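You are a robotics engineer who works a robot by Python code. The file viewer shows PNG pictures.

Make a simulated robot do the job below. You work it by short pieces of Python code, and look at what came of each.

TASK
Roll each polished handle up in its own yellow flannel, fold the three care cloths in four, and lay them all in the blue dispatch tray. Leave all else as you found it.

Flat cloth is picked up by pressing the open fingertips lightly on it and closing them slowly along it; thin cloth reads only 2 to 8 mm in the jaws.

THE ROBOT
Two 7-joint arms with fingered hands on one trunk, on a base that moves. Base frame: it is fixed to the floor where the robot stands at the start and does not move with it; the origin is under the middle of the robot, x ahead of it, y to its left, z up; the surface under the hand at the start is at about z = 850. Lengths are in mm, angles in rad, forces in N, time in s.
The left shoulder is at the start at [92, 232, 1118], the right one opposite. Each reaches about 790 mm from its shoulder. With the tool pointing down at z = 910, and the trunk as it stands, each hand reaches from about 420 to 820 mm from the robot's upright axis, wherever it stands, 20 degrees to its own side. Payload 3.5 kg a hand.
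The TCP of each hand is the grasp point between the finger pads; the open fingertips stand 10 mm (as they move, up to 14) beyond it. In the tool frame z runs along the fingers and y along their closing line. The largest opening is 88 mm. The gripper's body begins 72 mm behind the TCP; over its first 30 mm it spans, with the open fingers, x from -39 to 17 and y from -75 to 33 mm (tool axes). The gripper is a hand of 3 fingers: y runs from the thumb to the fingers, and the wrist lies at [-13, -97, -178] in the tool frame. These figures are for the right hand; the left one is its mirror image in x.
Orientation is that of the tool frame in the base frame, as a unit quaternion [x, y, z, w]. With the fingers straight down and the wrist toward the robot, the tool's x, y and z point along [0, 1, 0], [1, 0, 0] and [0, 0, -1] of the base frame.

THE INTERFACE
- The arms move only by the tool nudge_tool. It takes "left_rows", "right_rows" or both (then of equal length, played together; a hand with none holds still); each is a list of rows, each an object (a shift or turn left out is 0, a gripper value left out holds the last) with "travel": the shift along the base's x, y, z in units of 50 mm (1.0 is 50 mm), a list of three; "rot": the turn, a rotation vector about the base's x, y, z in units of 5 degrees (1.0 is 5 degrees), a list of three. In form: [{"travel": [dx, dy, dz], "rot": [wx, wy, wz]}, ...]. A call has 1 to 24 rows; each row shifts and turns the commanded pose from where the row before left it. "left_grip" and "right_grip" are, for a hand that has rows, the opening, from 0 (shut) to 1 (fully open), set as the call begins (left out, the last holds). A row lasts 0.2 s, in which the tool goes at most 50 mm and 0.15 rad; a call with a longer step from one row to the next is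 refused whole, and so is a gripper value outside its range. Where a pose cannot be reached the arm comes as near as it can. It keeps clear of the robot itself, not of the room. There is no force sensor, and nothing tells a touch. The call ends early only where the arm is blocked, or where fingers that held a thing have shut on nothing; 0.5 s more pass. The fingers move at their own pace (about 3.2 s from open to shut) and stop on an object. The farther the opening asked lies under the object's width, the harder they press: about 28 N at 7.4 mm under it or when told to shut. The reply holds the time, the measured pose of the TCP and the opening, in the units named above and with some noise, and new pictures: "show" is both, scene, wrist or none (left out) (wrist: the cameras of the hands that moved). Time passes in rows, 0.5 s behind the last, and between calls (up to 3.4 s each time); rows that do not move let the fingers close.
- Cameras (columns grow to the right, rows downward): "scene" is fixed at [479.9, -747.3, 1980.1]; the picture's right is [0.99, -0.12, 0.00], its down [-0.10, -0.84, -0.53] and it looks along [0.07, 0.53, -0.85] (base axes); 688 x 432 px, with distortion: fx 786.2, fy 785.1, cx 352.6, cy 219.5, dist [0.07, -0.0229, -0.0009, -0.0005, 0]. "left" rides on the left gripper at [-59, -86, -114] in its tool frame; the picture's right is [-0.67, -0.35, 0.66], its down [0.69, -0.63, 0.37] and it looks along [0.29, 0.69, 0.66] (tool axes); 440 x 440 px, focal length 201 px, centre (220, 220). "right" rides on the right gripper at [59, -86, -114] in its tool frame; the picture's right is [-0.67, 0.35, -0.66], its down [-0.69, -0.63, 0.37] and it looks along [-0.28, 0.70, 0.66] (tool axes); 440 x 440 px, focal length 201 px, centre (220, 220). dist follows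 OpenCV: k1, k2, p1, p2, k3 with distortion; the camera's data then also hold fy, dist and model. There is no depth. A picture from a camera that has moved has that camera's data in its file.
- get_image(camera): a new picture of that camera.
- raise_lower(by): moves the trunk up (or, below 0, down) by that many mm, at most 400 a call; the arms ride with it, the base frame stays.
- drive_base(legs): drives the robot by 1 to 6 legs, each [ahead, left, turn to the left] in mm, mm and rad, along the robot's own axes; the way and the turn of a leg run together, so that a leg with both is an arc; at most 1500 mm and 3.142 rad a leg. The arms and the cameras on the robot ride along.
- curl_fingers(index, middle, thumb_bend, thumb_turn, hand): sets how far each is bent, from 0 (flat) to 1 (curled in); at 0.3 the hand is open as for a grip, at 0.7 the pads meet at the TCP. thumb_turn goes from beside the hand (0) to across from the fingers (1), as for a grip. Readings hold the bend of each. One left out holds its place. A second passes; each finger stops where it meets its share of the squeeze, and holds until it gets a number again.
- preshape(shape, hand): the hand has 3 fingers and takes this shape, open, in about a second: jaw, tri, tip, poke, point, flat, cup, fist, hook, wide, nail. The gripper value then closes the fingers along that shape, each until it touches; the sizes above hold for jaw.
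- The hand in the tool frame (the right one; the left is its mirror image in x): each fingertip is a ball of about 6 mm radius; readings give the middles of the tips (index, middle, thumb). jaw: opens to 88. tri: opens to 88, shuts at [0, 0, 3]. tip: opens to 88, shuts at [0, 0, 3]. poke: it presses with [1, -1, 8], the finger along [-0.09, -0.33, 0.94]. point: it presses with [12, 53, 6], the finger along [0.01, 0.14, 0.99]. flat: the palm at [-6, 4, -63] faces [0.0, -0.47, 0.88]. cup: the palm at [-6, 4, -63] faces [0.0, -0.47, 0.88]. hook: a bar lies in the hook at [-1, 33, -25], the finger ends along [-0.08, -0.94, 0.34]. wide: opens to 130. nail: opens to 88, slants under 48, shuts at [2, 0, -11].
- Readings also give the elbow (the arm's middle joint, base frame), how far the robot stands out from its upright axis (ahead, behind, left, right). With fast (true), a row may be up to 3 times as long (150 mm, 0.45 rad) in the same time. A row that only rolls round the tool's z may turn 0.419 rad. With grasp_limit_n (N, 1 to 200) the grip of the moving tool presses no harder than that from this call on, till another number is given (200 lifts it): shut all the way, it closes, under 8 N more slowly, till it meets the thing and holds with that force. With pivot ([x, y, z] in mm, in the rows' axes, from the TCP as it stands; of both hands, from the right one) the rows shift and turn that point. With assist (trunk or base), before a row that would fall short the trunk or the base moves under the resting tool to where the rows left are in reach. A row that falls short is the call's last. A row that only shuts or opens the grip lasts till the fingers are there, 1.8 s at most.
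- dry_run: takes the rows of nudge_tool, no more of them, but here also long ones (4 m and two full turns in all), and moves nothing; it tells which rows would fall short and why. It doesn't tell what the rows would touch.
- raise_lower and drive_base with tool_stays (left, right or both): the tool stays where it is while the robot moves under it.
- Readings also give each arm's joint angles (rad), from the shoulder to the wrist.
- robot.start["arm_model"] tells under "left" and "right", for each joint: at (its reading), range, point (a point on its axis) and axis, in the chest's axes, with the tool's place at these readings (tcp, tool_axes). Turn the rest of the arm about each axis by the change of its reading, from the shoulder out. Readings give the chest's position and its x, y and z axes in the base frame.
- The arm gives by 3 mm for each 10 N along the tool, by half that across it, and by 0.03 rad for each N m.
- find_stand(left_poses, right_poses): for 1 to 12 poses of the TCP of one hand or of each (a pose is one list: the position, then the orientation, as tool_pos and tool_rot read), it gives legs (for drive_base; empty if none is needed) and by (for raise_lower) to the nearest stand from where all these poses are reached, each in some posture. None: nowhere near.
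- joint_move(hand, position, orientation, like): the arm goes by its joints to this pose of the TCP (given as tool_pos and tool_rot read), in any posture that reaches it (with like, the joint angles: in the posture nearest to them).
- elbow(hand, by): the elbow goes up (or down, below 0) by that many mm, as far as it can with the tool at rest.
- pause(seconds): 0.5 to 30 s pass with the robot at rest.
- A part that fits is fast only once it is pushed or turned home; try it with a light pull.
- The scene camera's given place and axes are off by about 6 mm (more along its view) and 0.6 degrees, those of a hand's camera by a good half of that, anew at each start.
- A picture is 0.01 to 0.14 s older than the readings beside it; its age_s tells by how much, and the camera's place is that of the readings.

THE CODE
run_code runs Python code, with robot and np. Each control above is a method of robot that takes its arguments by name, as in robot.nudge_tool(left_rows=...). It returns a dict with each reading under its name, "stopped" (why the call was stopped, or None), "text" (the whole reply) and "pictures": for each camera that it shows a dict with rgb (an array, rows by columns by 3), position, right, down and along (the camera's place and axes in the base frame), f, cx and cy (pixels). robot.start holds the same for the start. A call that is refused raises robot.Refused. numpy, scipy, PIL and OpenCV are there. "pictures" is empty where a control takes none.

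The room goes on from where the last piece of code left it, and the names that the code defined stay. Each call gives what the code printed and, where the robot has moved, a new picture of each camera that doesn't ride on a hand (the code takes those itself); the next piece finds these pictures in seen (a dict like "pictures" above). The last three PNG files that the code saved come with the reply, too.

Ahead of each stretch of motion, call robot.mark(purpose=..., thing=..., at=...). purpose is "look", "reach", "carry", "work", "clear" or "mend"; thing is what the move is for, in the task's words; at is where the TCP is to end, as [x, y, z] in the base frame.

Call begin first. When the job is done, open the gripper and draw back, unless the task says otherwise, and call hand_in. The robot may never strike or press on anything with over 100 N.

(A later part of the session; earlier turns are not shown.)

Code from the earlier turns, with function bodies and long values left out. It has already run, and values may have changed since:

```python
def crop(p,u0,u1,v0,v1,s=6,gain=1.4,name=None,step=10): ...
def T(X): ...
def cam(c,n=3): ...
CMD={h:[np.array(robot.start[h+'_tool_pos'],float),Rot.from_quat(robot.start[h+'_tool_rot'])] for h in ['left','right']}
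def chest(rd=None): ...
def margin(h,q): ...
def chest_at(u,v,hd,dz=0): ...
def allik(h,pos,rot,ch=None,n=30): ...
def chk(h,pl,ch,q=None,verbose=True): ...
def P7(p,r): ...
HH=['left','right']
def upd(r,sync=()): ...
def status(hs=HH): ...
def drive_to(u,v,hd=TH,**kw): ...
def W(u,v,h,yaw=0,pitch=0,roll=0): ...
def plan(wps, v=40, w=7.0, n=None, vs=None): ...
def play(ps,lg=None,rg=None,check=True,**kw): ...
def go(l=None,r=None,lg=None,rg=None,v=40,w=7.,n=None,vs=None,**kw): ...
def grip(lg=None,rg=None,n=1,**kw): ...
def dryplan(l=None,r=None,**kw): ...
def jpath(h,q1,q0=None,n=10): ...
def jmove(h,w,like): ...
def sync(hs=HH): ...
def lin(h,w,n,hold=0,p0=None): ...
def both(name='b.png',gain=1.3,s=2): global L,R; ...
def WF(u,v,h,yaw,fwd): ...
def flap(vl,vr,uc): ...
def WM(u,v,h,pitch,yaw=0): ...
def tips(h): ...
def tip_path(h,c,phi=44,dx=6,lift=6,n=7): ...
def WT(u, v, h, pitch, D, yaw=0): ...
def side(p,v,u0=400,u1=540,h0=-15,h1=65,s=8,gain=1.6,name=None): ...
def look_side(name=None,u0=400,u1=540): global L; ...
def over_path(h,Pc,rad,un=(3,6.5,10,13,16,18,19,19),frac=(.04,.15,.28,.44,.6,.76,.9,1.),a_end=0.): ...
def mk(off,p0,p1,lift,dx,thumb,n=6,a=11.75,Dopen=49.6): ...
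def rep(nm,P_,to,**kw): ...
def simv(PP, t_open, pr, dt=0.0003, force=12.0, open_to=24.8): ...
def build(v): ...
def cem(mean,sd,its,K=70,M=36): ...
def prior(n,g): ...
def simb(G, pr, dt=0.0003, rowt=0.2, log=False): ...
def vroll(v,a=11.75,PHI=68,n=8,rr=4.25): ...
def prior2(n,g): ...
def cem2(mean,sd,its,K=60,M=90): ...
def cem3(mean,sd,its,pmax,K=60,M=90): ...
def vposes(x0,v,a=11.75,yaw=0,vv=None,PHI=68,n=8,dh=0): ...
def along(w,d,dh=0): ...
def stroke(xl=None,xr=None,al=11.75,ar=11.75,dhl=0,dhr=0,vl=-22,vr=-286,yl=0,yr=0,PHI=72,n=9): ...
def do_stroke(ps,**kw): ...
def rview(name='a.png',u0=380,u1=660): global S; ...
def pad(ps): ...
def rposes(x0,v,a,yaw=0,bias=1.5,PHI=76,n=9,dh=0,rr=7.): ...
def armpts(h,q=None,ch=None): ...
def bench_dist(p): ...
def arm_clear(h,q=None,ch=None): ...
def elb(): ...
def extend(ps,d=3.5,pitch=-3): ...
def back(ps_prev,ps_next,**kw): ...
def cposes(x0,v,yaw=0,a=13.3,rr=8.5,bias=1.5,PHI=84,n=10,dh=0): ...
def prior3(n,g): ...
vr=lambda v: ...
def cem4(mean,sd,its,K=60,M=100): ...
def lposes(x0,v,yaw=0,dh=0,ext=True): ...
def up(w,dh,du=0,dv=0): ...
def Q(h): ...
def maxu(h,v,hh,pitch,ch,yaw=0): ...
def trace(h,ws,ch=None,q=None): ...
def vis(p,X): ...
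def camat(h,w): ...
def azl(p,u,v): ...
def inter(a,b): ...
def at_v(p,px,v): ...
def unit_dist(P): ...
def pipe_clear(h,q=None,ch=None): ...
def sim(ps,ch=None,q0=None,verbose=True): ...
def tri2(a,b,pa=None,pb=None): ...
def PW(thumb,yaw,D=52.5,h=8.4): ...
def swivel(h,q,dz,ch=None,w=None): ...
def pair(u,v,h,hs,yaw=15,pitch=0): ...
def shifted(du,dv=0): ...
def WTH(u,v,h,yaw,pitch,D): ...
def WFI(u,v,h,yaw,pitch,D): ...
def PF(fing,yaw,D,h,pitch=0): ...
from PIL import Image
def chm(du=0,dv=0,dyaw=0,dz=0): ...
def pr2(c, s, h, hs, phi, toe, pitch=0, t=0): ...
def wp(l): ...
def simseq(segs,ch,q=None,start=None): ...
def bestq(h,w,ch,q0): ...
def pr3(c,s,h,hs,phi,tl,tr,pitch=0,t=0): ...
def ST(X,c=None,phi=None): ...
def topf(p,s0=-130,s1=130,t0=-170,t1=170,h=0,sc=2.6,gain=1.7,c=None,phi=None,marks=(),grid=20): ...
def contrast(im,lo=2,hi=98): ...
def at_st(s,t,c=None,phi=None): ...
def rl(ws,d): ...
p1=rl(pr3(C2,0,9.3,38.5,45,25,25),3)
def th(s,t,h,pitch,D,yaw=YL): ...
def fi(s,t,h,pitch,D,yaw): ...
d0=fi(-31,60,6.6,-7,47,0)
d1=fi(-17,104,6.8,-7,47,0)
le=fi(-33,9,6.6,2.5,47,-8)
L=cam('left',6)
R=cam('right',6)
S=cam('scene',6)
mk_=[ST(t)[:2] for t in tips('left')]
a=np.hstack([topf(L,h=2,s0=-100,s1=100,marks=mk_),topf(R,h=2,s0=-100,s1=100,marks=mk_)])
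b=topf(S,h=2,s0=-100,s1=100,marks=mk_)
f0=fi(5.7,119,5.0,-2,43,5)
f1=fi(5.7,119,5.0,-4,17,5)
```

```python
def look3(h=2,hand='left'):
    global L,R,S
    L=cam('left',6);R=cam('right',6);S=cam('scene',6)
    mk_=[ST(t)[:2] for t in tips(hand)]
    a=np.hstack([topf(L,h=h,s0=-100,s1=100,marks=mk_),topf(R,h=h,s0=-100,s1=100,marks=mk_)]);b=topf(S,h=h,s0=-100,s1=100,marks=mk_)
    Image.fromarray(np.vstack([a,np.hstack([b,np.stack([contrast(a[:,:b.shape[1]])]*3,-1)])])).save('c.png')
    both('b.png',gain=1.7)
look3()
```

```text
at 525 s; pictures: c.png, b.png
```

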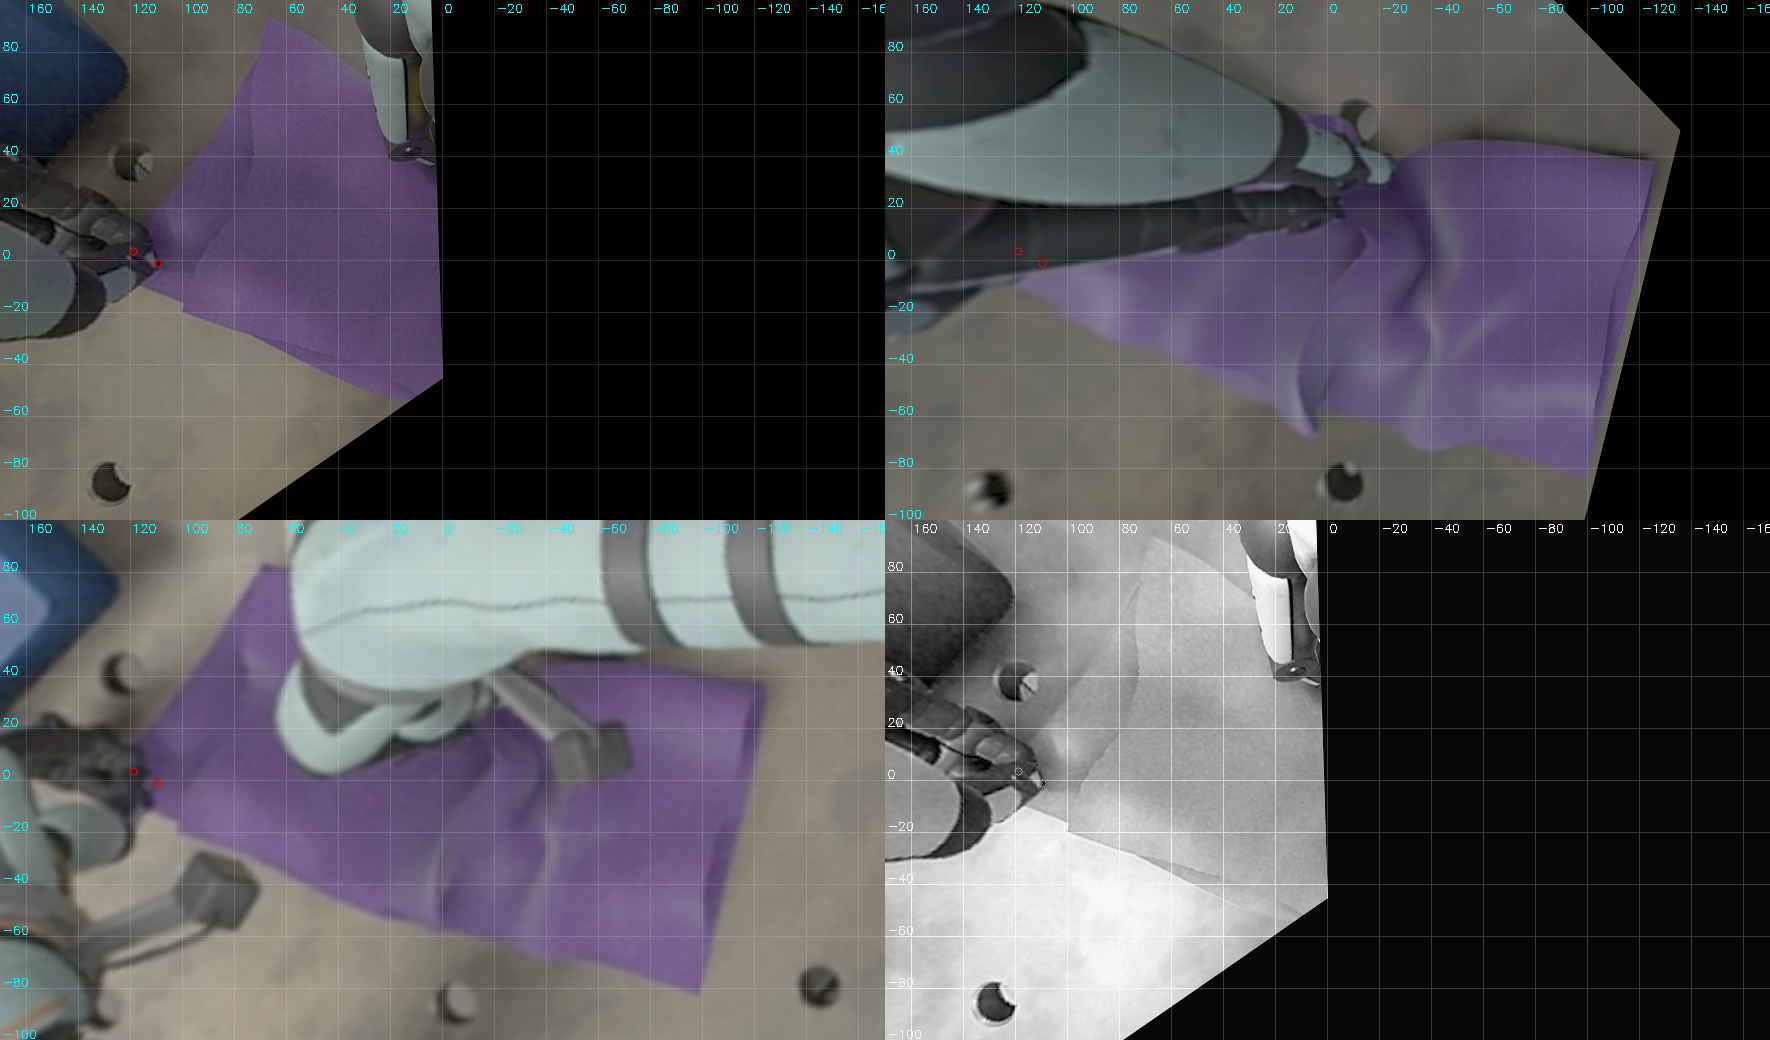

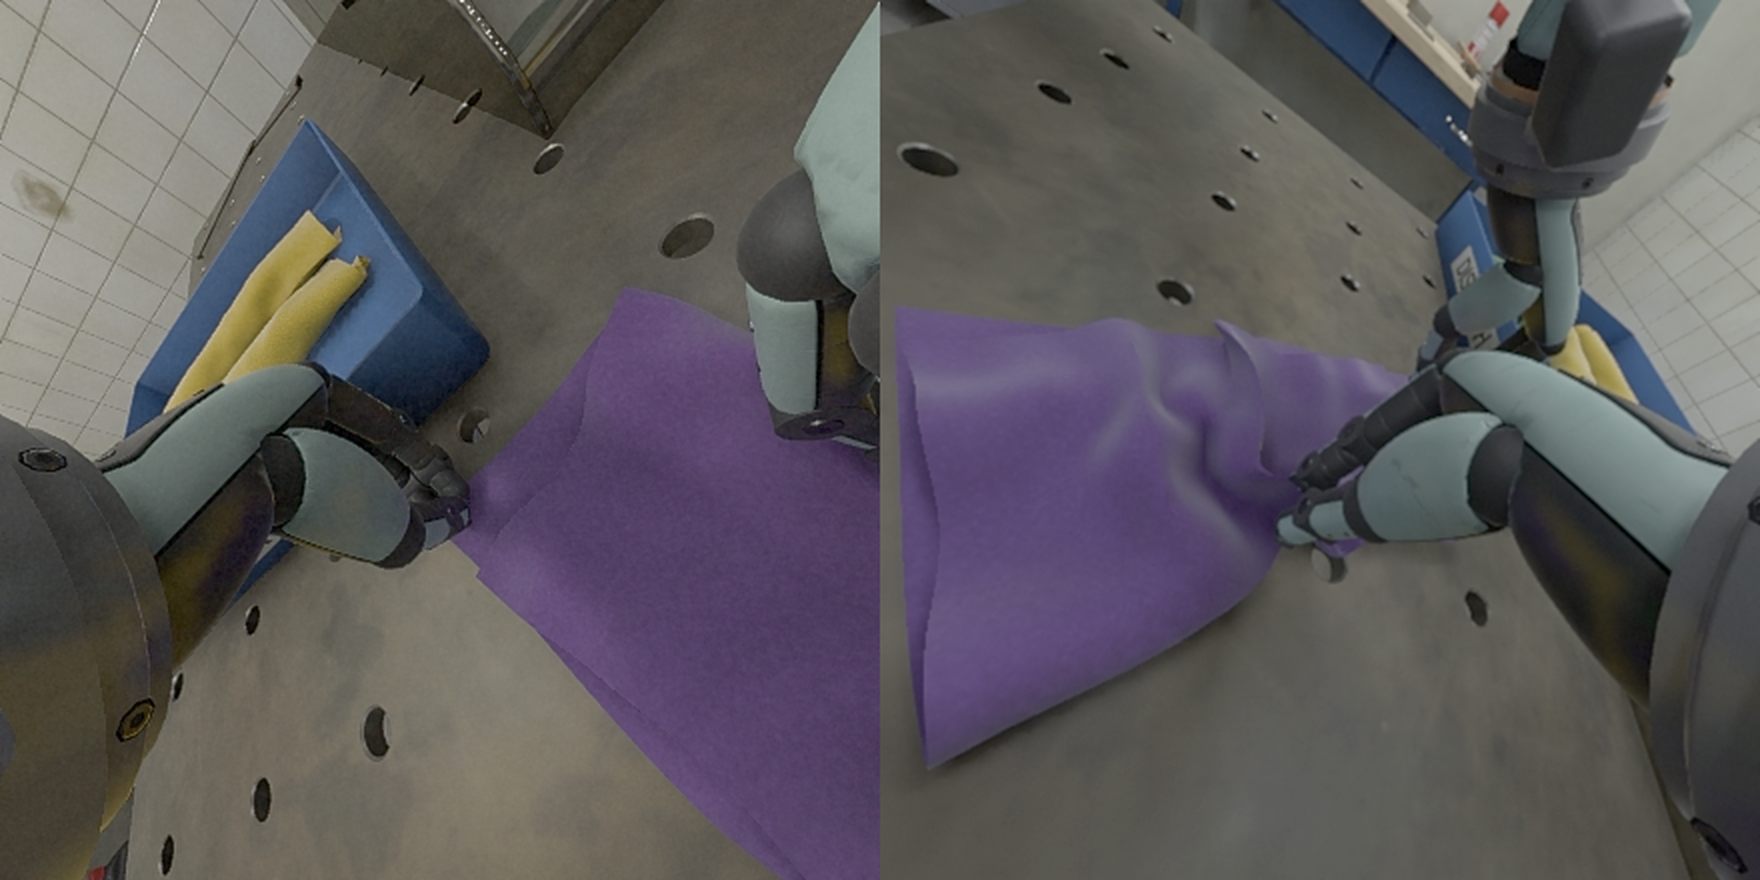

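```python
def sph(h,w,gap):
    D=gap+13;m=1 if h=='right' else -1
    P=[(62,-94,-122,22),(35,-92,-135,12),(-5,-15,-85,27),(-8,-55,-120,36),(-13,-97,-178,48),(0,36+gap*.2,-38,14),(-3,20,-65,20),(-2,D/2,0,13),(0,-D/2,0,7),(0,-28-gap*.2,-45,13)]
    return [(w[0]+w[1].apply([m*x,y,z]),r) for x,y,z,r in P]
def hh(ps,gl=35,gr=35):
    best=(999,)
    for k,(a,b) in enumerate(zip(ps['left'],ps['right'])):
        for i,(p,r) in enumerate(sph('left',a,gl)):
            for j,(q,s_) in enumerate(sph('right',b,gr)):
                d=np.linalg.norm(p-q)-r-s_
                if d<best[0]: best=(round(d,1),k,i,j)
    return best
print('check on the last pinch pose',hh({'left':[p1[0]],'right':[p1[1]]},0,0))
YE=45-12.6
eL=PW(at_st(-82,-104),YE-27,D=47,h=8);eR=PW(at_st(33,-130),YE+27,D=47,h=8)
print(T(eL[0]),T(eR[0]),np.linalg.norm(eL[0]-eR[0]))
a=[(up(CMD['left'],24),along(tuple(CMD['right']),8,6)),(W(*at_st(-45,20),50,5),up(along(tuple(CMD['right']),-25),42)),(up(eL,34),up(eR,34))]
ps=plan(wp(a),vs=[14,40,36]);sim(ps);print(hh(ps))
sim({h:lin(h,w,3,0,up(w,34)) for h,w in zip(HH,(eL,eR))})
print(hh({'left':[along(eL,11)],'right':[along(eR,11)]},0,0))
```

```text
check on the last pinch pose (np.float64(11.8), 0, 0, 0)
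[ 403.87 -283.34    8.  ] [ 455.37 -365.03    8.  ] 96.56502598714549
left 9 err 0 margin 0.31 bench 198 pipe 520 dq 0.20 q [ 1.26  0.19 -1.3   1.84  1.41 -2.39  2.7 ] elbow [355.   3. 201.]
right 9 err 0 margin 0.46 bench 187 pipe 117 dq 0.22 q [ 0.96  1.21 -1.07  2.05  1.55 -0.9   0.24] elbow [ 250. -683.  271.]
(np.float64(27.4), 8, 0, 0)
left 3 err 0 margin 0.37 bench 160 pipe 520 dq 0.84 q [ 1.13  0.16 -1.29  1.79  1.23 -2.34  2.58] elbow [335.   5. 163.]
right 3 err 0 margin 0.47 bench 186 pipe 118 dq 0.55 q [ 0.97  1.18 -1.17  2.    1.46 -0.8   0.21] elbow [ 254. -679.  263.]
(np.float64(17.4), 0, 0, 0)
at 525 s; pictures: none, as the robot has not moved
```

```python
robot.mark(purpose='reach',thing='purple care cloth',at=[float(x) for x in eL[0]])
play({'left':lin('left',up(CMD['left'],22),2,1),'right':lin('right',along(tuple(CMD['right']),8,5),3)},lg=35,rg=35,grasp_limit_n=200)
a=[(W(*at_st(-40,30),52,5),up(along(tuple(CMD['right']),-12),38)),(up(eL,34),up(eR,34))]
ps=plan(wp(a),vs=[36,36]);print(hh(ps))
play(ps)
status()
def look4(h=2,box=(-110,90,-190,150),sc=2.6):
    global L,R,S
    L=cam('left',6);R=cam('right',6);S=cam('scene',6)
    mk_=[ST(t)[:2] for hd in HH for t in tips(hd)]
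    k=dict(h=h,s0=box[0],s1=box[1],t0=box[2],t1=box[3],marks=mk_,sc=sc)
    a=np.hstack([topf(L,**k),topf(R,**k)]);b=topf(S,**k)
    Image.fromarray(np.vstack([a,np.hstack([b,np.stack([contrast(a[:,:b.shape[1]])]*3,-1)])])).save('c.png')
    both('b.png',gain=1.7)
look4()
```

```text
(np.float64(25.2), 3, 5, 5)
left uvh [ 404.3 -282.9   41.9] err [ 0.4  0.4 -0.1] rot err [-0.2  0.  -0.2] gap 35.3 bend [0.53, 0.54, 0.55, 1.0] 
     tips [[428.5, -285.0, 38.7], [427.7, -271.4, 38.7], [380.1, -285.5, 39.8]] q [1.229, 0.194, -1.276, 1.859, 1.403, -2.419, 2.691]
right uvh [ 455.9 -363.9   45.3] err [0.5 1.2 3.3] rot err [ 0.5 -0.1  0.2] gap 36.7 bend [0.54, 0.54, 0.52, 1.0] 
     tips [[464.1, -340.8, 43.1], [475.5, -347.8, 41.7], [443.3, -384.9, 44.0]] q [1.002, 1.229, -1.107, 2.066, 1.548, -0.873, 0.248]
at 527 s; pictures: scene, c.png, b.png
```

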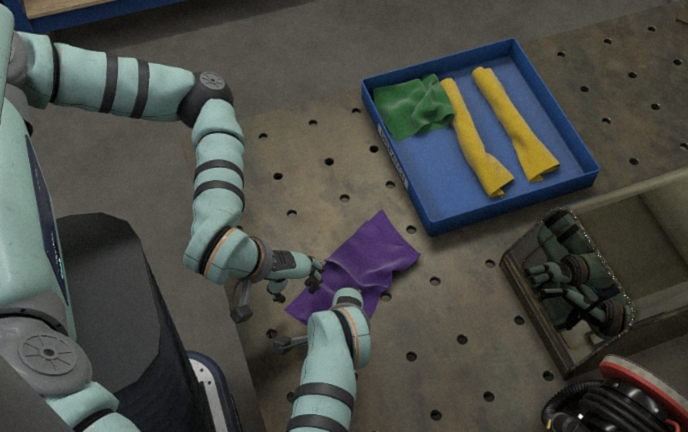

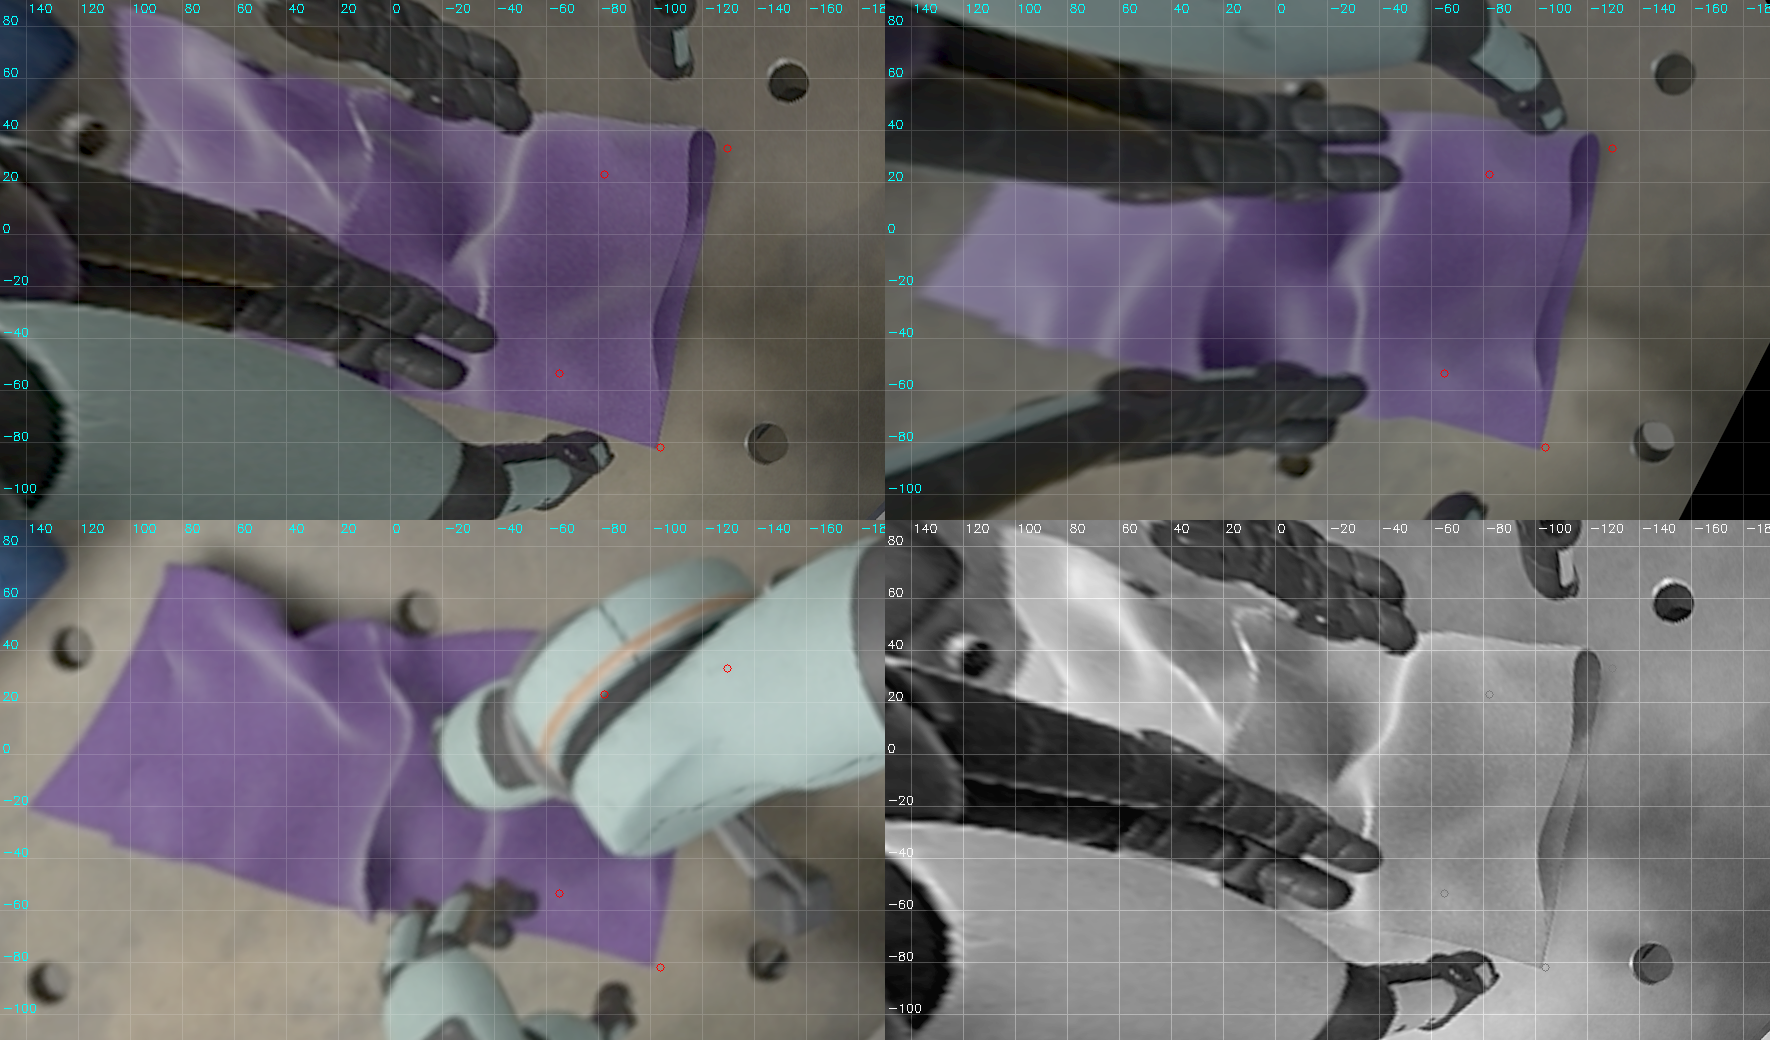

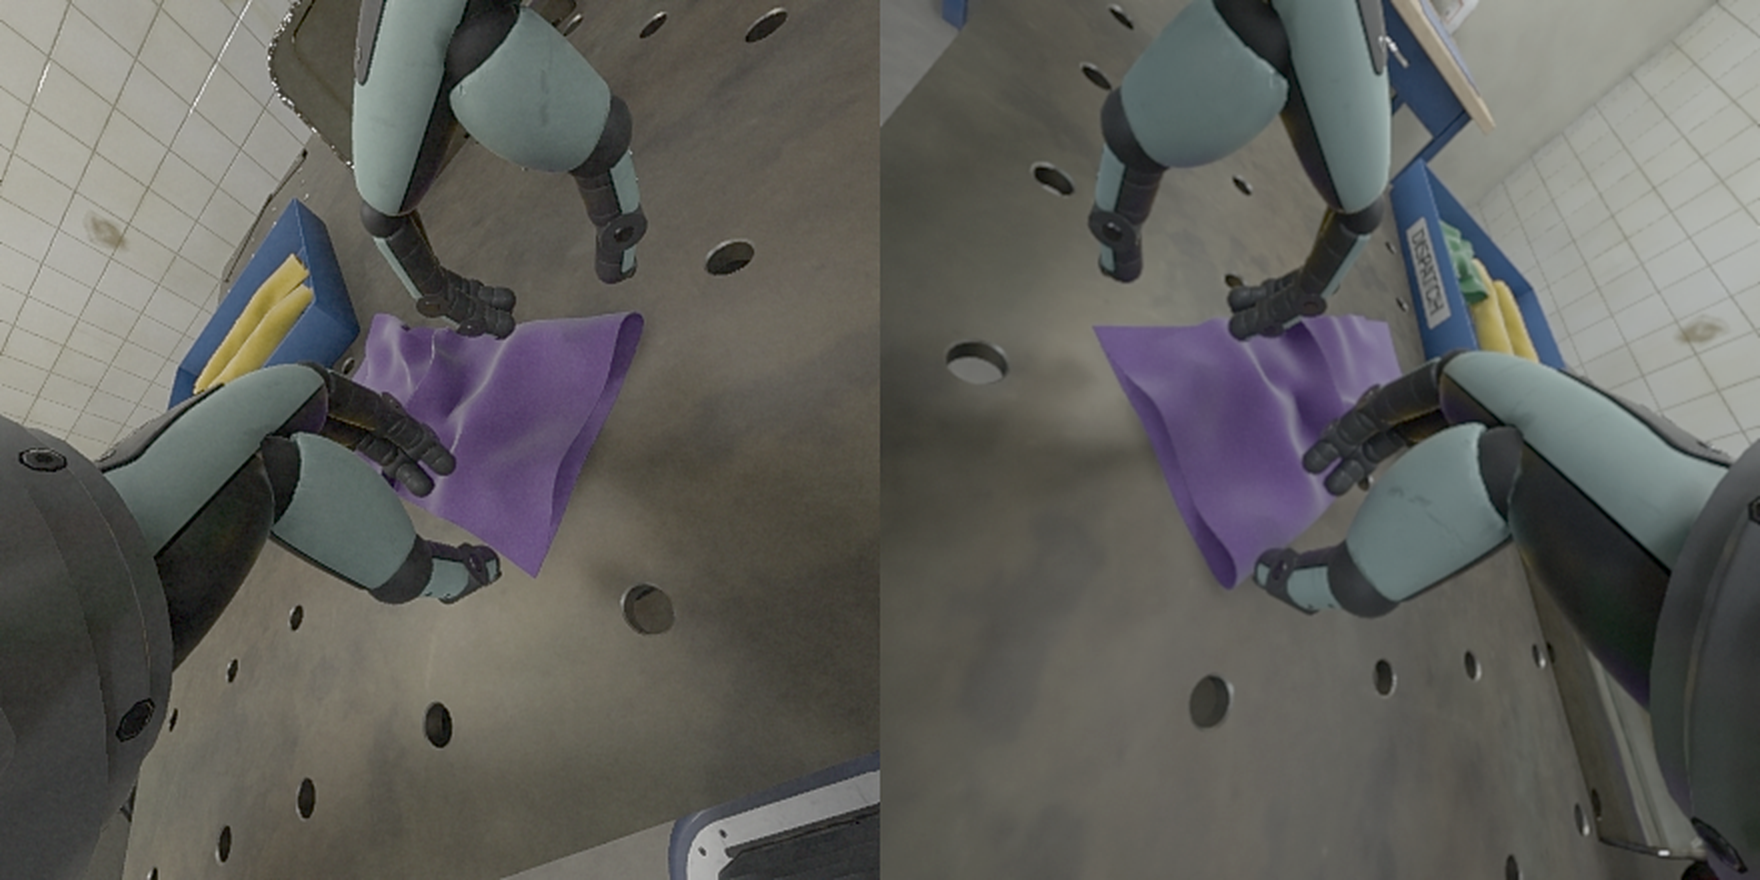

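```python
eL=WTH(*at_st(-78.5,-106.5),4.6,YE-26,3,47);eR=WTH(*at_st(33.5,-128),4.2,YE+26,3,47)
robot.mark(purpose='reach',thing='purple care cloth',at=[float(x) for x in eL[0]])
play(plan(wp([(up(eL,12),up(eR,12)),(eL,eR)]),vs=[18,9]))
status()
both('a.png',gain=1.7)
```

```text
left uvh [ 404.3 -287.8   10.5] err [-0.1 -0.6  2.2] rot err [-0.1  0.1  0.1] gap 35.5 bend [0.53, 0.54, 0.54, 1.0] 
     tips [[428.6, -289.4, 8.5], [427.6, -275.8, 8.5], [380.2, -289.9, 7.6]] q [1.189, 0.157, -1.354, 1.794, 1.255, -2.353, 2.686]
right uvh [ 457.4 -363.7   10.7] err [-0.   0.6  2.8] rot err [0.2 0.1 0.3] gap 36.7 bend [0.54, 0.54, 0.52, 1.0] 
     tips [[466.0, -340.7, 9.6], [477.3, -347.9, 8.2], [444.5, -384.4, 8.3]] q [0.902, 1.189, -1.107, 2.018, 1.431, -0.761, 0.199]
at 529 s; pictures: scene, a.png
```

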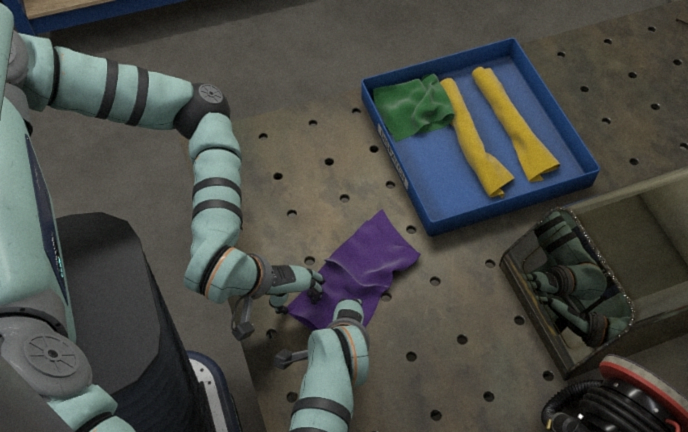

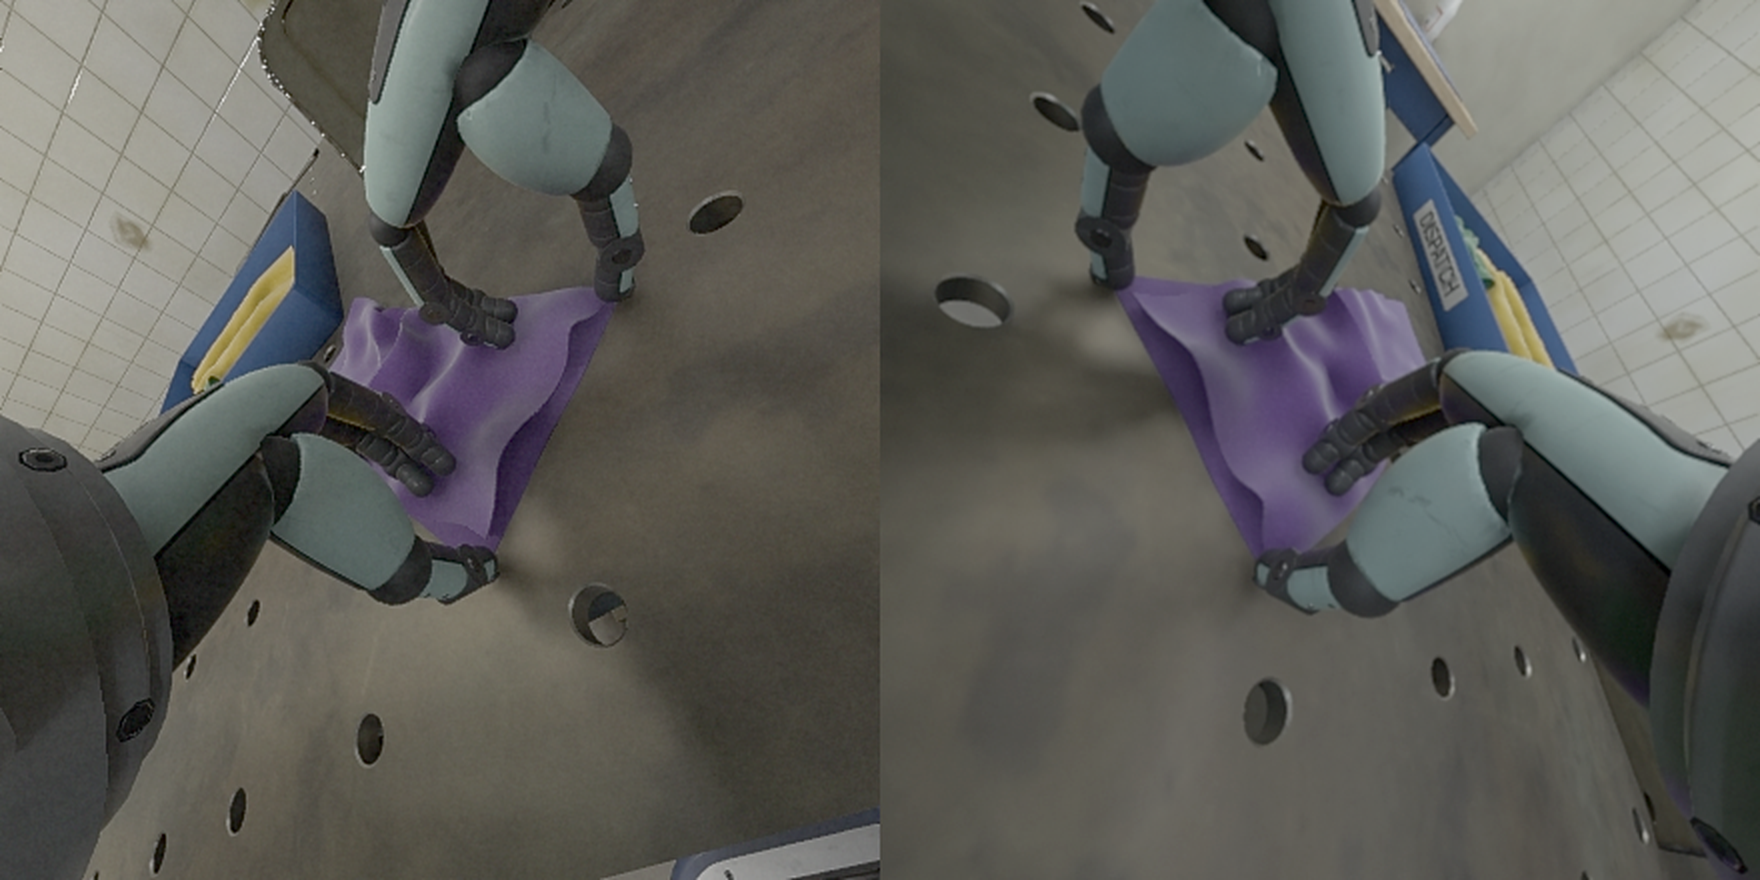

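```python
eL1=WTH(*at_st(-78.5,-106.5),3.0,YE-26,5,47);eR1=WTH(*at_st(33.5,-128),2.2,YE+26,5,47)
eL2=along(eL1,11,-0.6);eR2=along(eR1,11,-0.6)
print(hh({'left':[eL2],'right':[eR2]},0,0))
play({'left':lin('left',eL1,1),'right':lin('right',eR1,1)})
status()
play({'left':lin('left',eL2,7,2),'right':lin('right',eR2,7,2)},lg=0,rg=0,grasp_limit_n=22)
status()
both('b.png',gain=1.7)
```

```text
(np.float64(20.1), 0, 0, 0)
left uvh [ 403.7 -287.4   11.5] err [-0.6 -0.2  4. ] rot err [-0.2  0.3 -0.1] gap 34.8 bend [0.53, 0.54, 0.55, 1.0] 
     tips [[428.1, -289.0, 10.3], [427.1, -275.4, 10.3], [380.6, -289.3, 7.1]] q [1.189, 0.154, -1.368, 1.803, 1.239, -2.374, 2.709]
right uvh [ 457.4 -363.8   11.1] err [0.  0.7 4.4] rot err [-0.1  0.2  0.3] gap 36.8 bend [0.54, 0.54, 0.52, 1.0] 
     tips [[466.0, -340.8, 10.8], [477.3, -347.9, 9.3], [444.5, -384.4, 7.9]] q [0.88, 1.197, -1.094, 2.019, 1.424, -0.717, 0.168]
left uvh [ 413.9 -286.8   11.2] err [-1.2 -0.8  4.3] rot err [-0.3  0.2 -0.2] gap 0.0 bend [0.7, 0.72, 0.7, 1.0] 
     tips [[417.7, -292.2, 8.6], [412.5, -278.4, 7.2], [408.2, -287.2, 6.8]] q [1.199, 0.164, -1.365, 1.778, 1.208, -2.318, 2.658]
right uvh [ 463.1 -354.4   11.3] err [0.  0.7 5.2] rot err [-0.   0.   0.3] gap 0.0 bend [0.7, 0.7, 0.7, 1.0] 
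     tips [[460.3, -350.5, 7.5], [471.0, -356.0, 8.0], [457.6, -361.5, 5.8]] q [0.897, 1.161, -1.098, 1.998, 1.414, -0.737, 0.19]
at 532 s; pictures: scene, b.png
```

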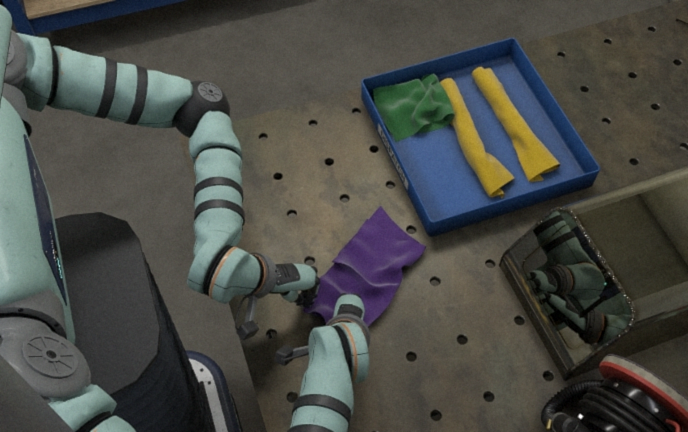

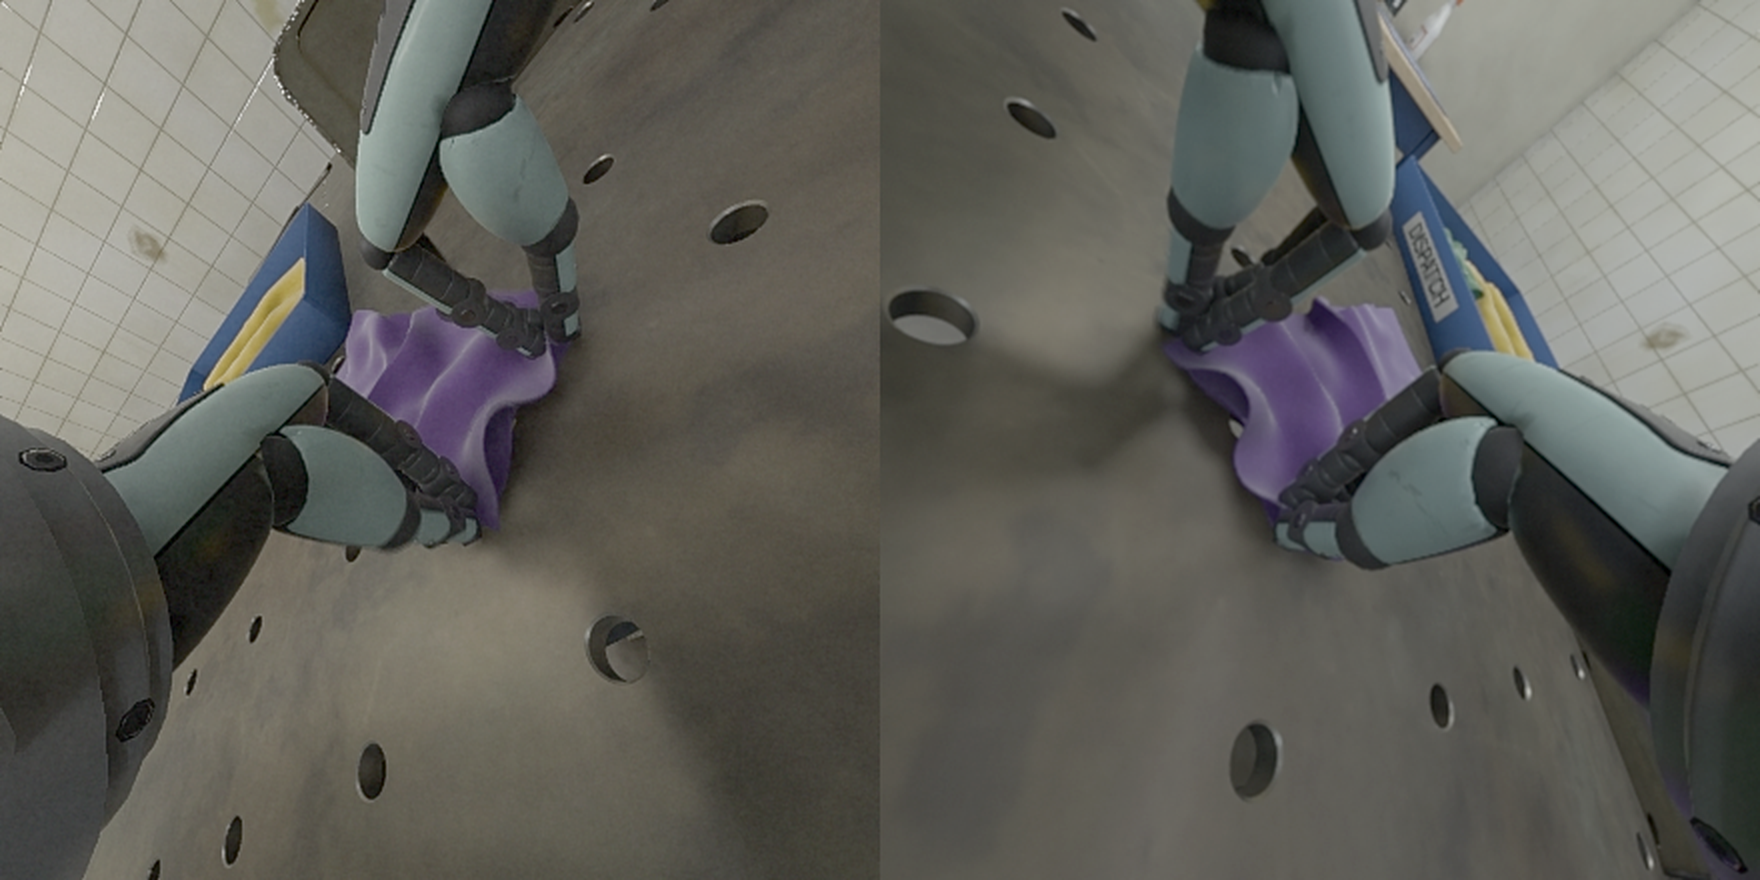

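```python
CE=(T(eL2[0])[:2]+T(eR2[0])[:2])/2;print(CE)
a=pr3(CE,10,52,45,YE,25,25,-3)
robot.mark(purpose='carry',thing='purple care cloth',at=[float(x) for x in a[0][0]])
play(plan(wp([a]),v=14))
status()
both('b.png',gain=1.7)
L=cam('left',6);R=cam('right',6)
a=crop(L,190,330,140,300,s=6,gain=2.1);b=crop(R,110,250,140,300,s=6,gain=2.1)
Image.fromarray(np.hstack([a,b])).save('a.png')
```

```text
[ 439.1  -320.55]
left uvh [ 424.3 -277.7   52.3] err [ 0.9 -0.5  0.3] rot err [-0.1 -0.  -0.2] gap 0.0 bend [0.68, 0.72, 0.7, 1.0] 
     tips [[427.8, -283.2, 48.2], [422.2, -269.0, 50.1], [422.7, -278.0, 51.3]] q [1.253, 0.218, -1.215, 1.808, 1.452, -2.379, 2.632]
right uvh [ 472.2 -352.6   55.3] err [0.6 0.6 3.3] rot err [ 0.3  0.4 -0. ] gap 0.0 bend [0.71, 0.71, 0.7, 1.0] 
     tips [[467.9, -349.5, 52.6], [481.8, -357.6, 51.6], [468.7, -358.6, 52.1]] q [1.091, 1.162, -1.129, 2.011, 1.583, -0.99, 0.358]
at 535 s; pictures: scene, b.png, a.png
```

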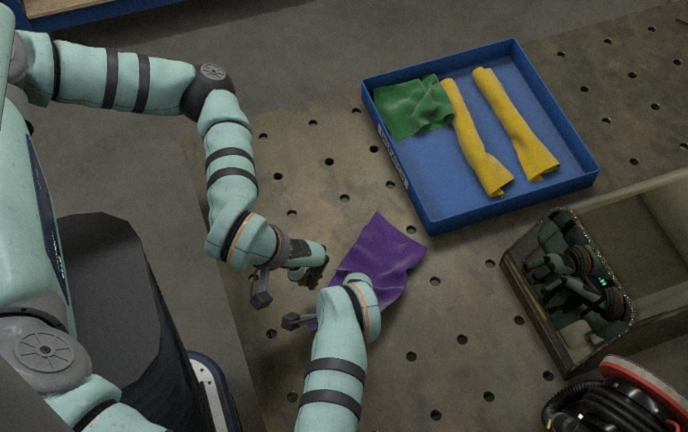

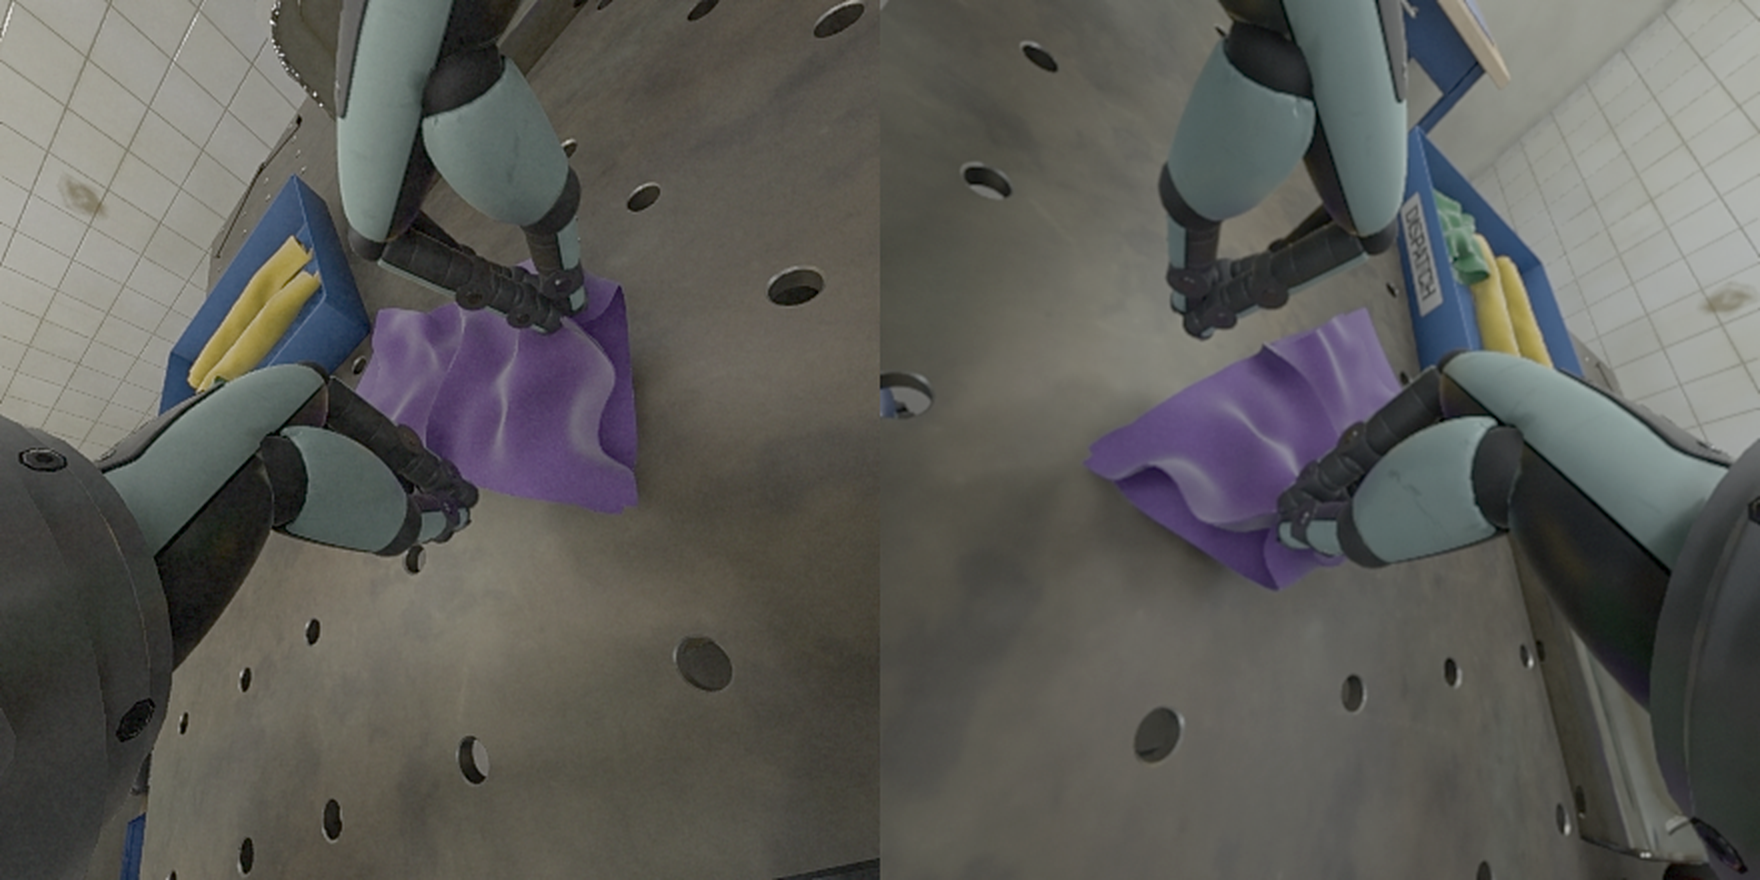

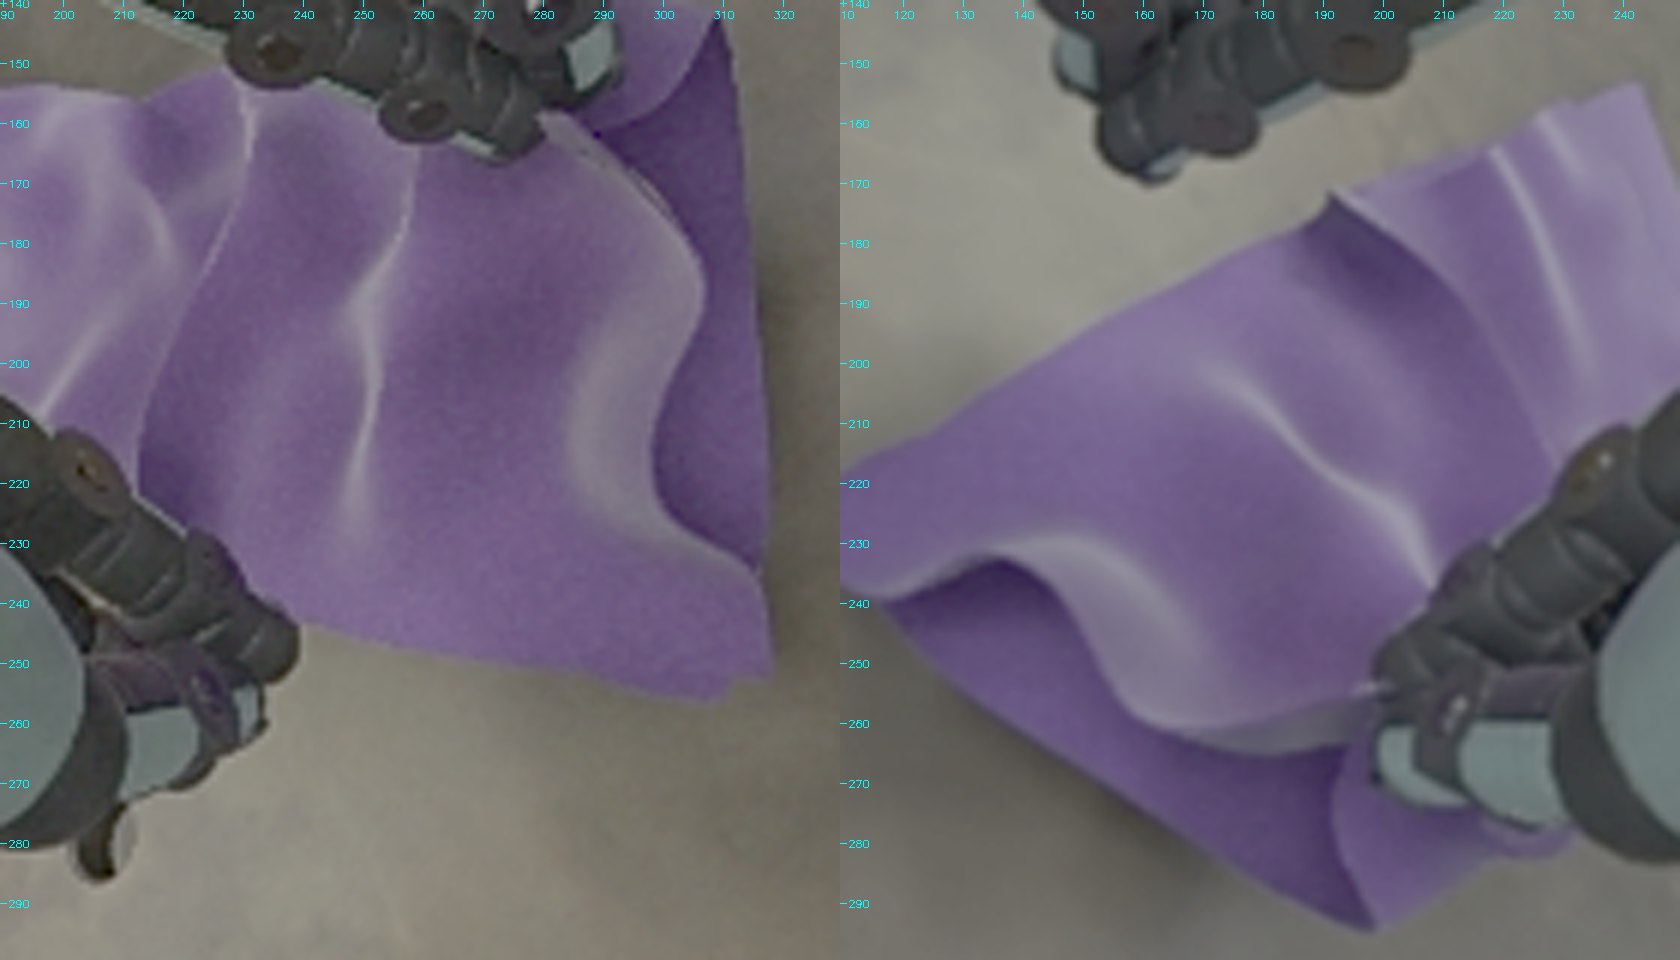

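```python
rb=WTH(*at_st(33.5,-128),10,YE+26,0,47)
robot.mark(purpose='mend',thing='purple care cloth',at=[float(x) for x in rb[0]])
lh=up(WTH(*at_st(-78.5,-106.5),5,YE-24,0,47),26)
play({'left':lin('left',lh,4),'right':lin('right',along(rb,-3,2),4)},lg=36)
play({'right':lin('right',along(rb,-3,0),3)+lin('right',up(rb,21),3,0,along(rb,-3,0))},rg=36,grasp_limit_n=200)
status()
look4()
```

```text
left uvh [ 404.7 -286.9   33.4] err [ 0.3 -0.5 -0.1] rot err [ 0.1  0.2 -0.1] gap 34.6 bend [0.54, 0.53, 0.55, 1.0] 
     tips [[429.0, -288.3, 27.8], [426.5, -273.5, 28.8], [379.9, -290.6, 30.6]] q [1.239, 0.164, -1.299, 1.81, 1.424, -2.435, 2.759]
right uvh [ 458.2 -363.4   35.9] err [0.7 0.7 2.4] rot err [0.2 0.3 0.2] gap 36.1 bend [0.53, 0.54, 0.54, 1.0] 
     tips [[466.1, -340.2, 32.8], [478.3, -348.1, 33.0], [444.8, -384.8, 33.1]] q [0.986, 1.208, -1.11, 2.047, 1.515, -0.874, 0.271]
at 539 s; pictures: scene, c.png, b.png
```

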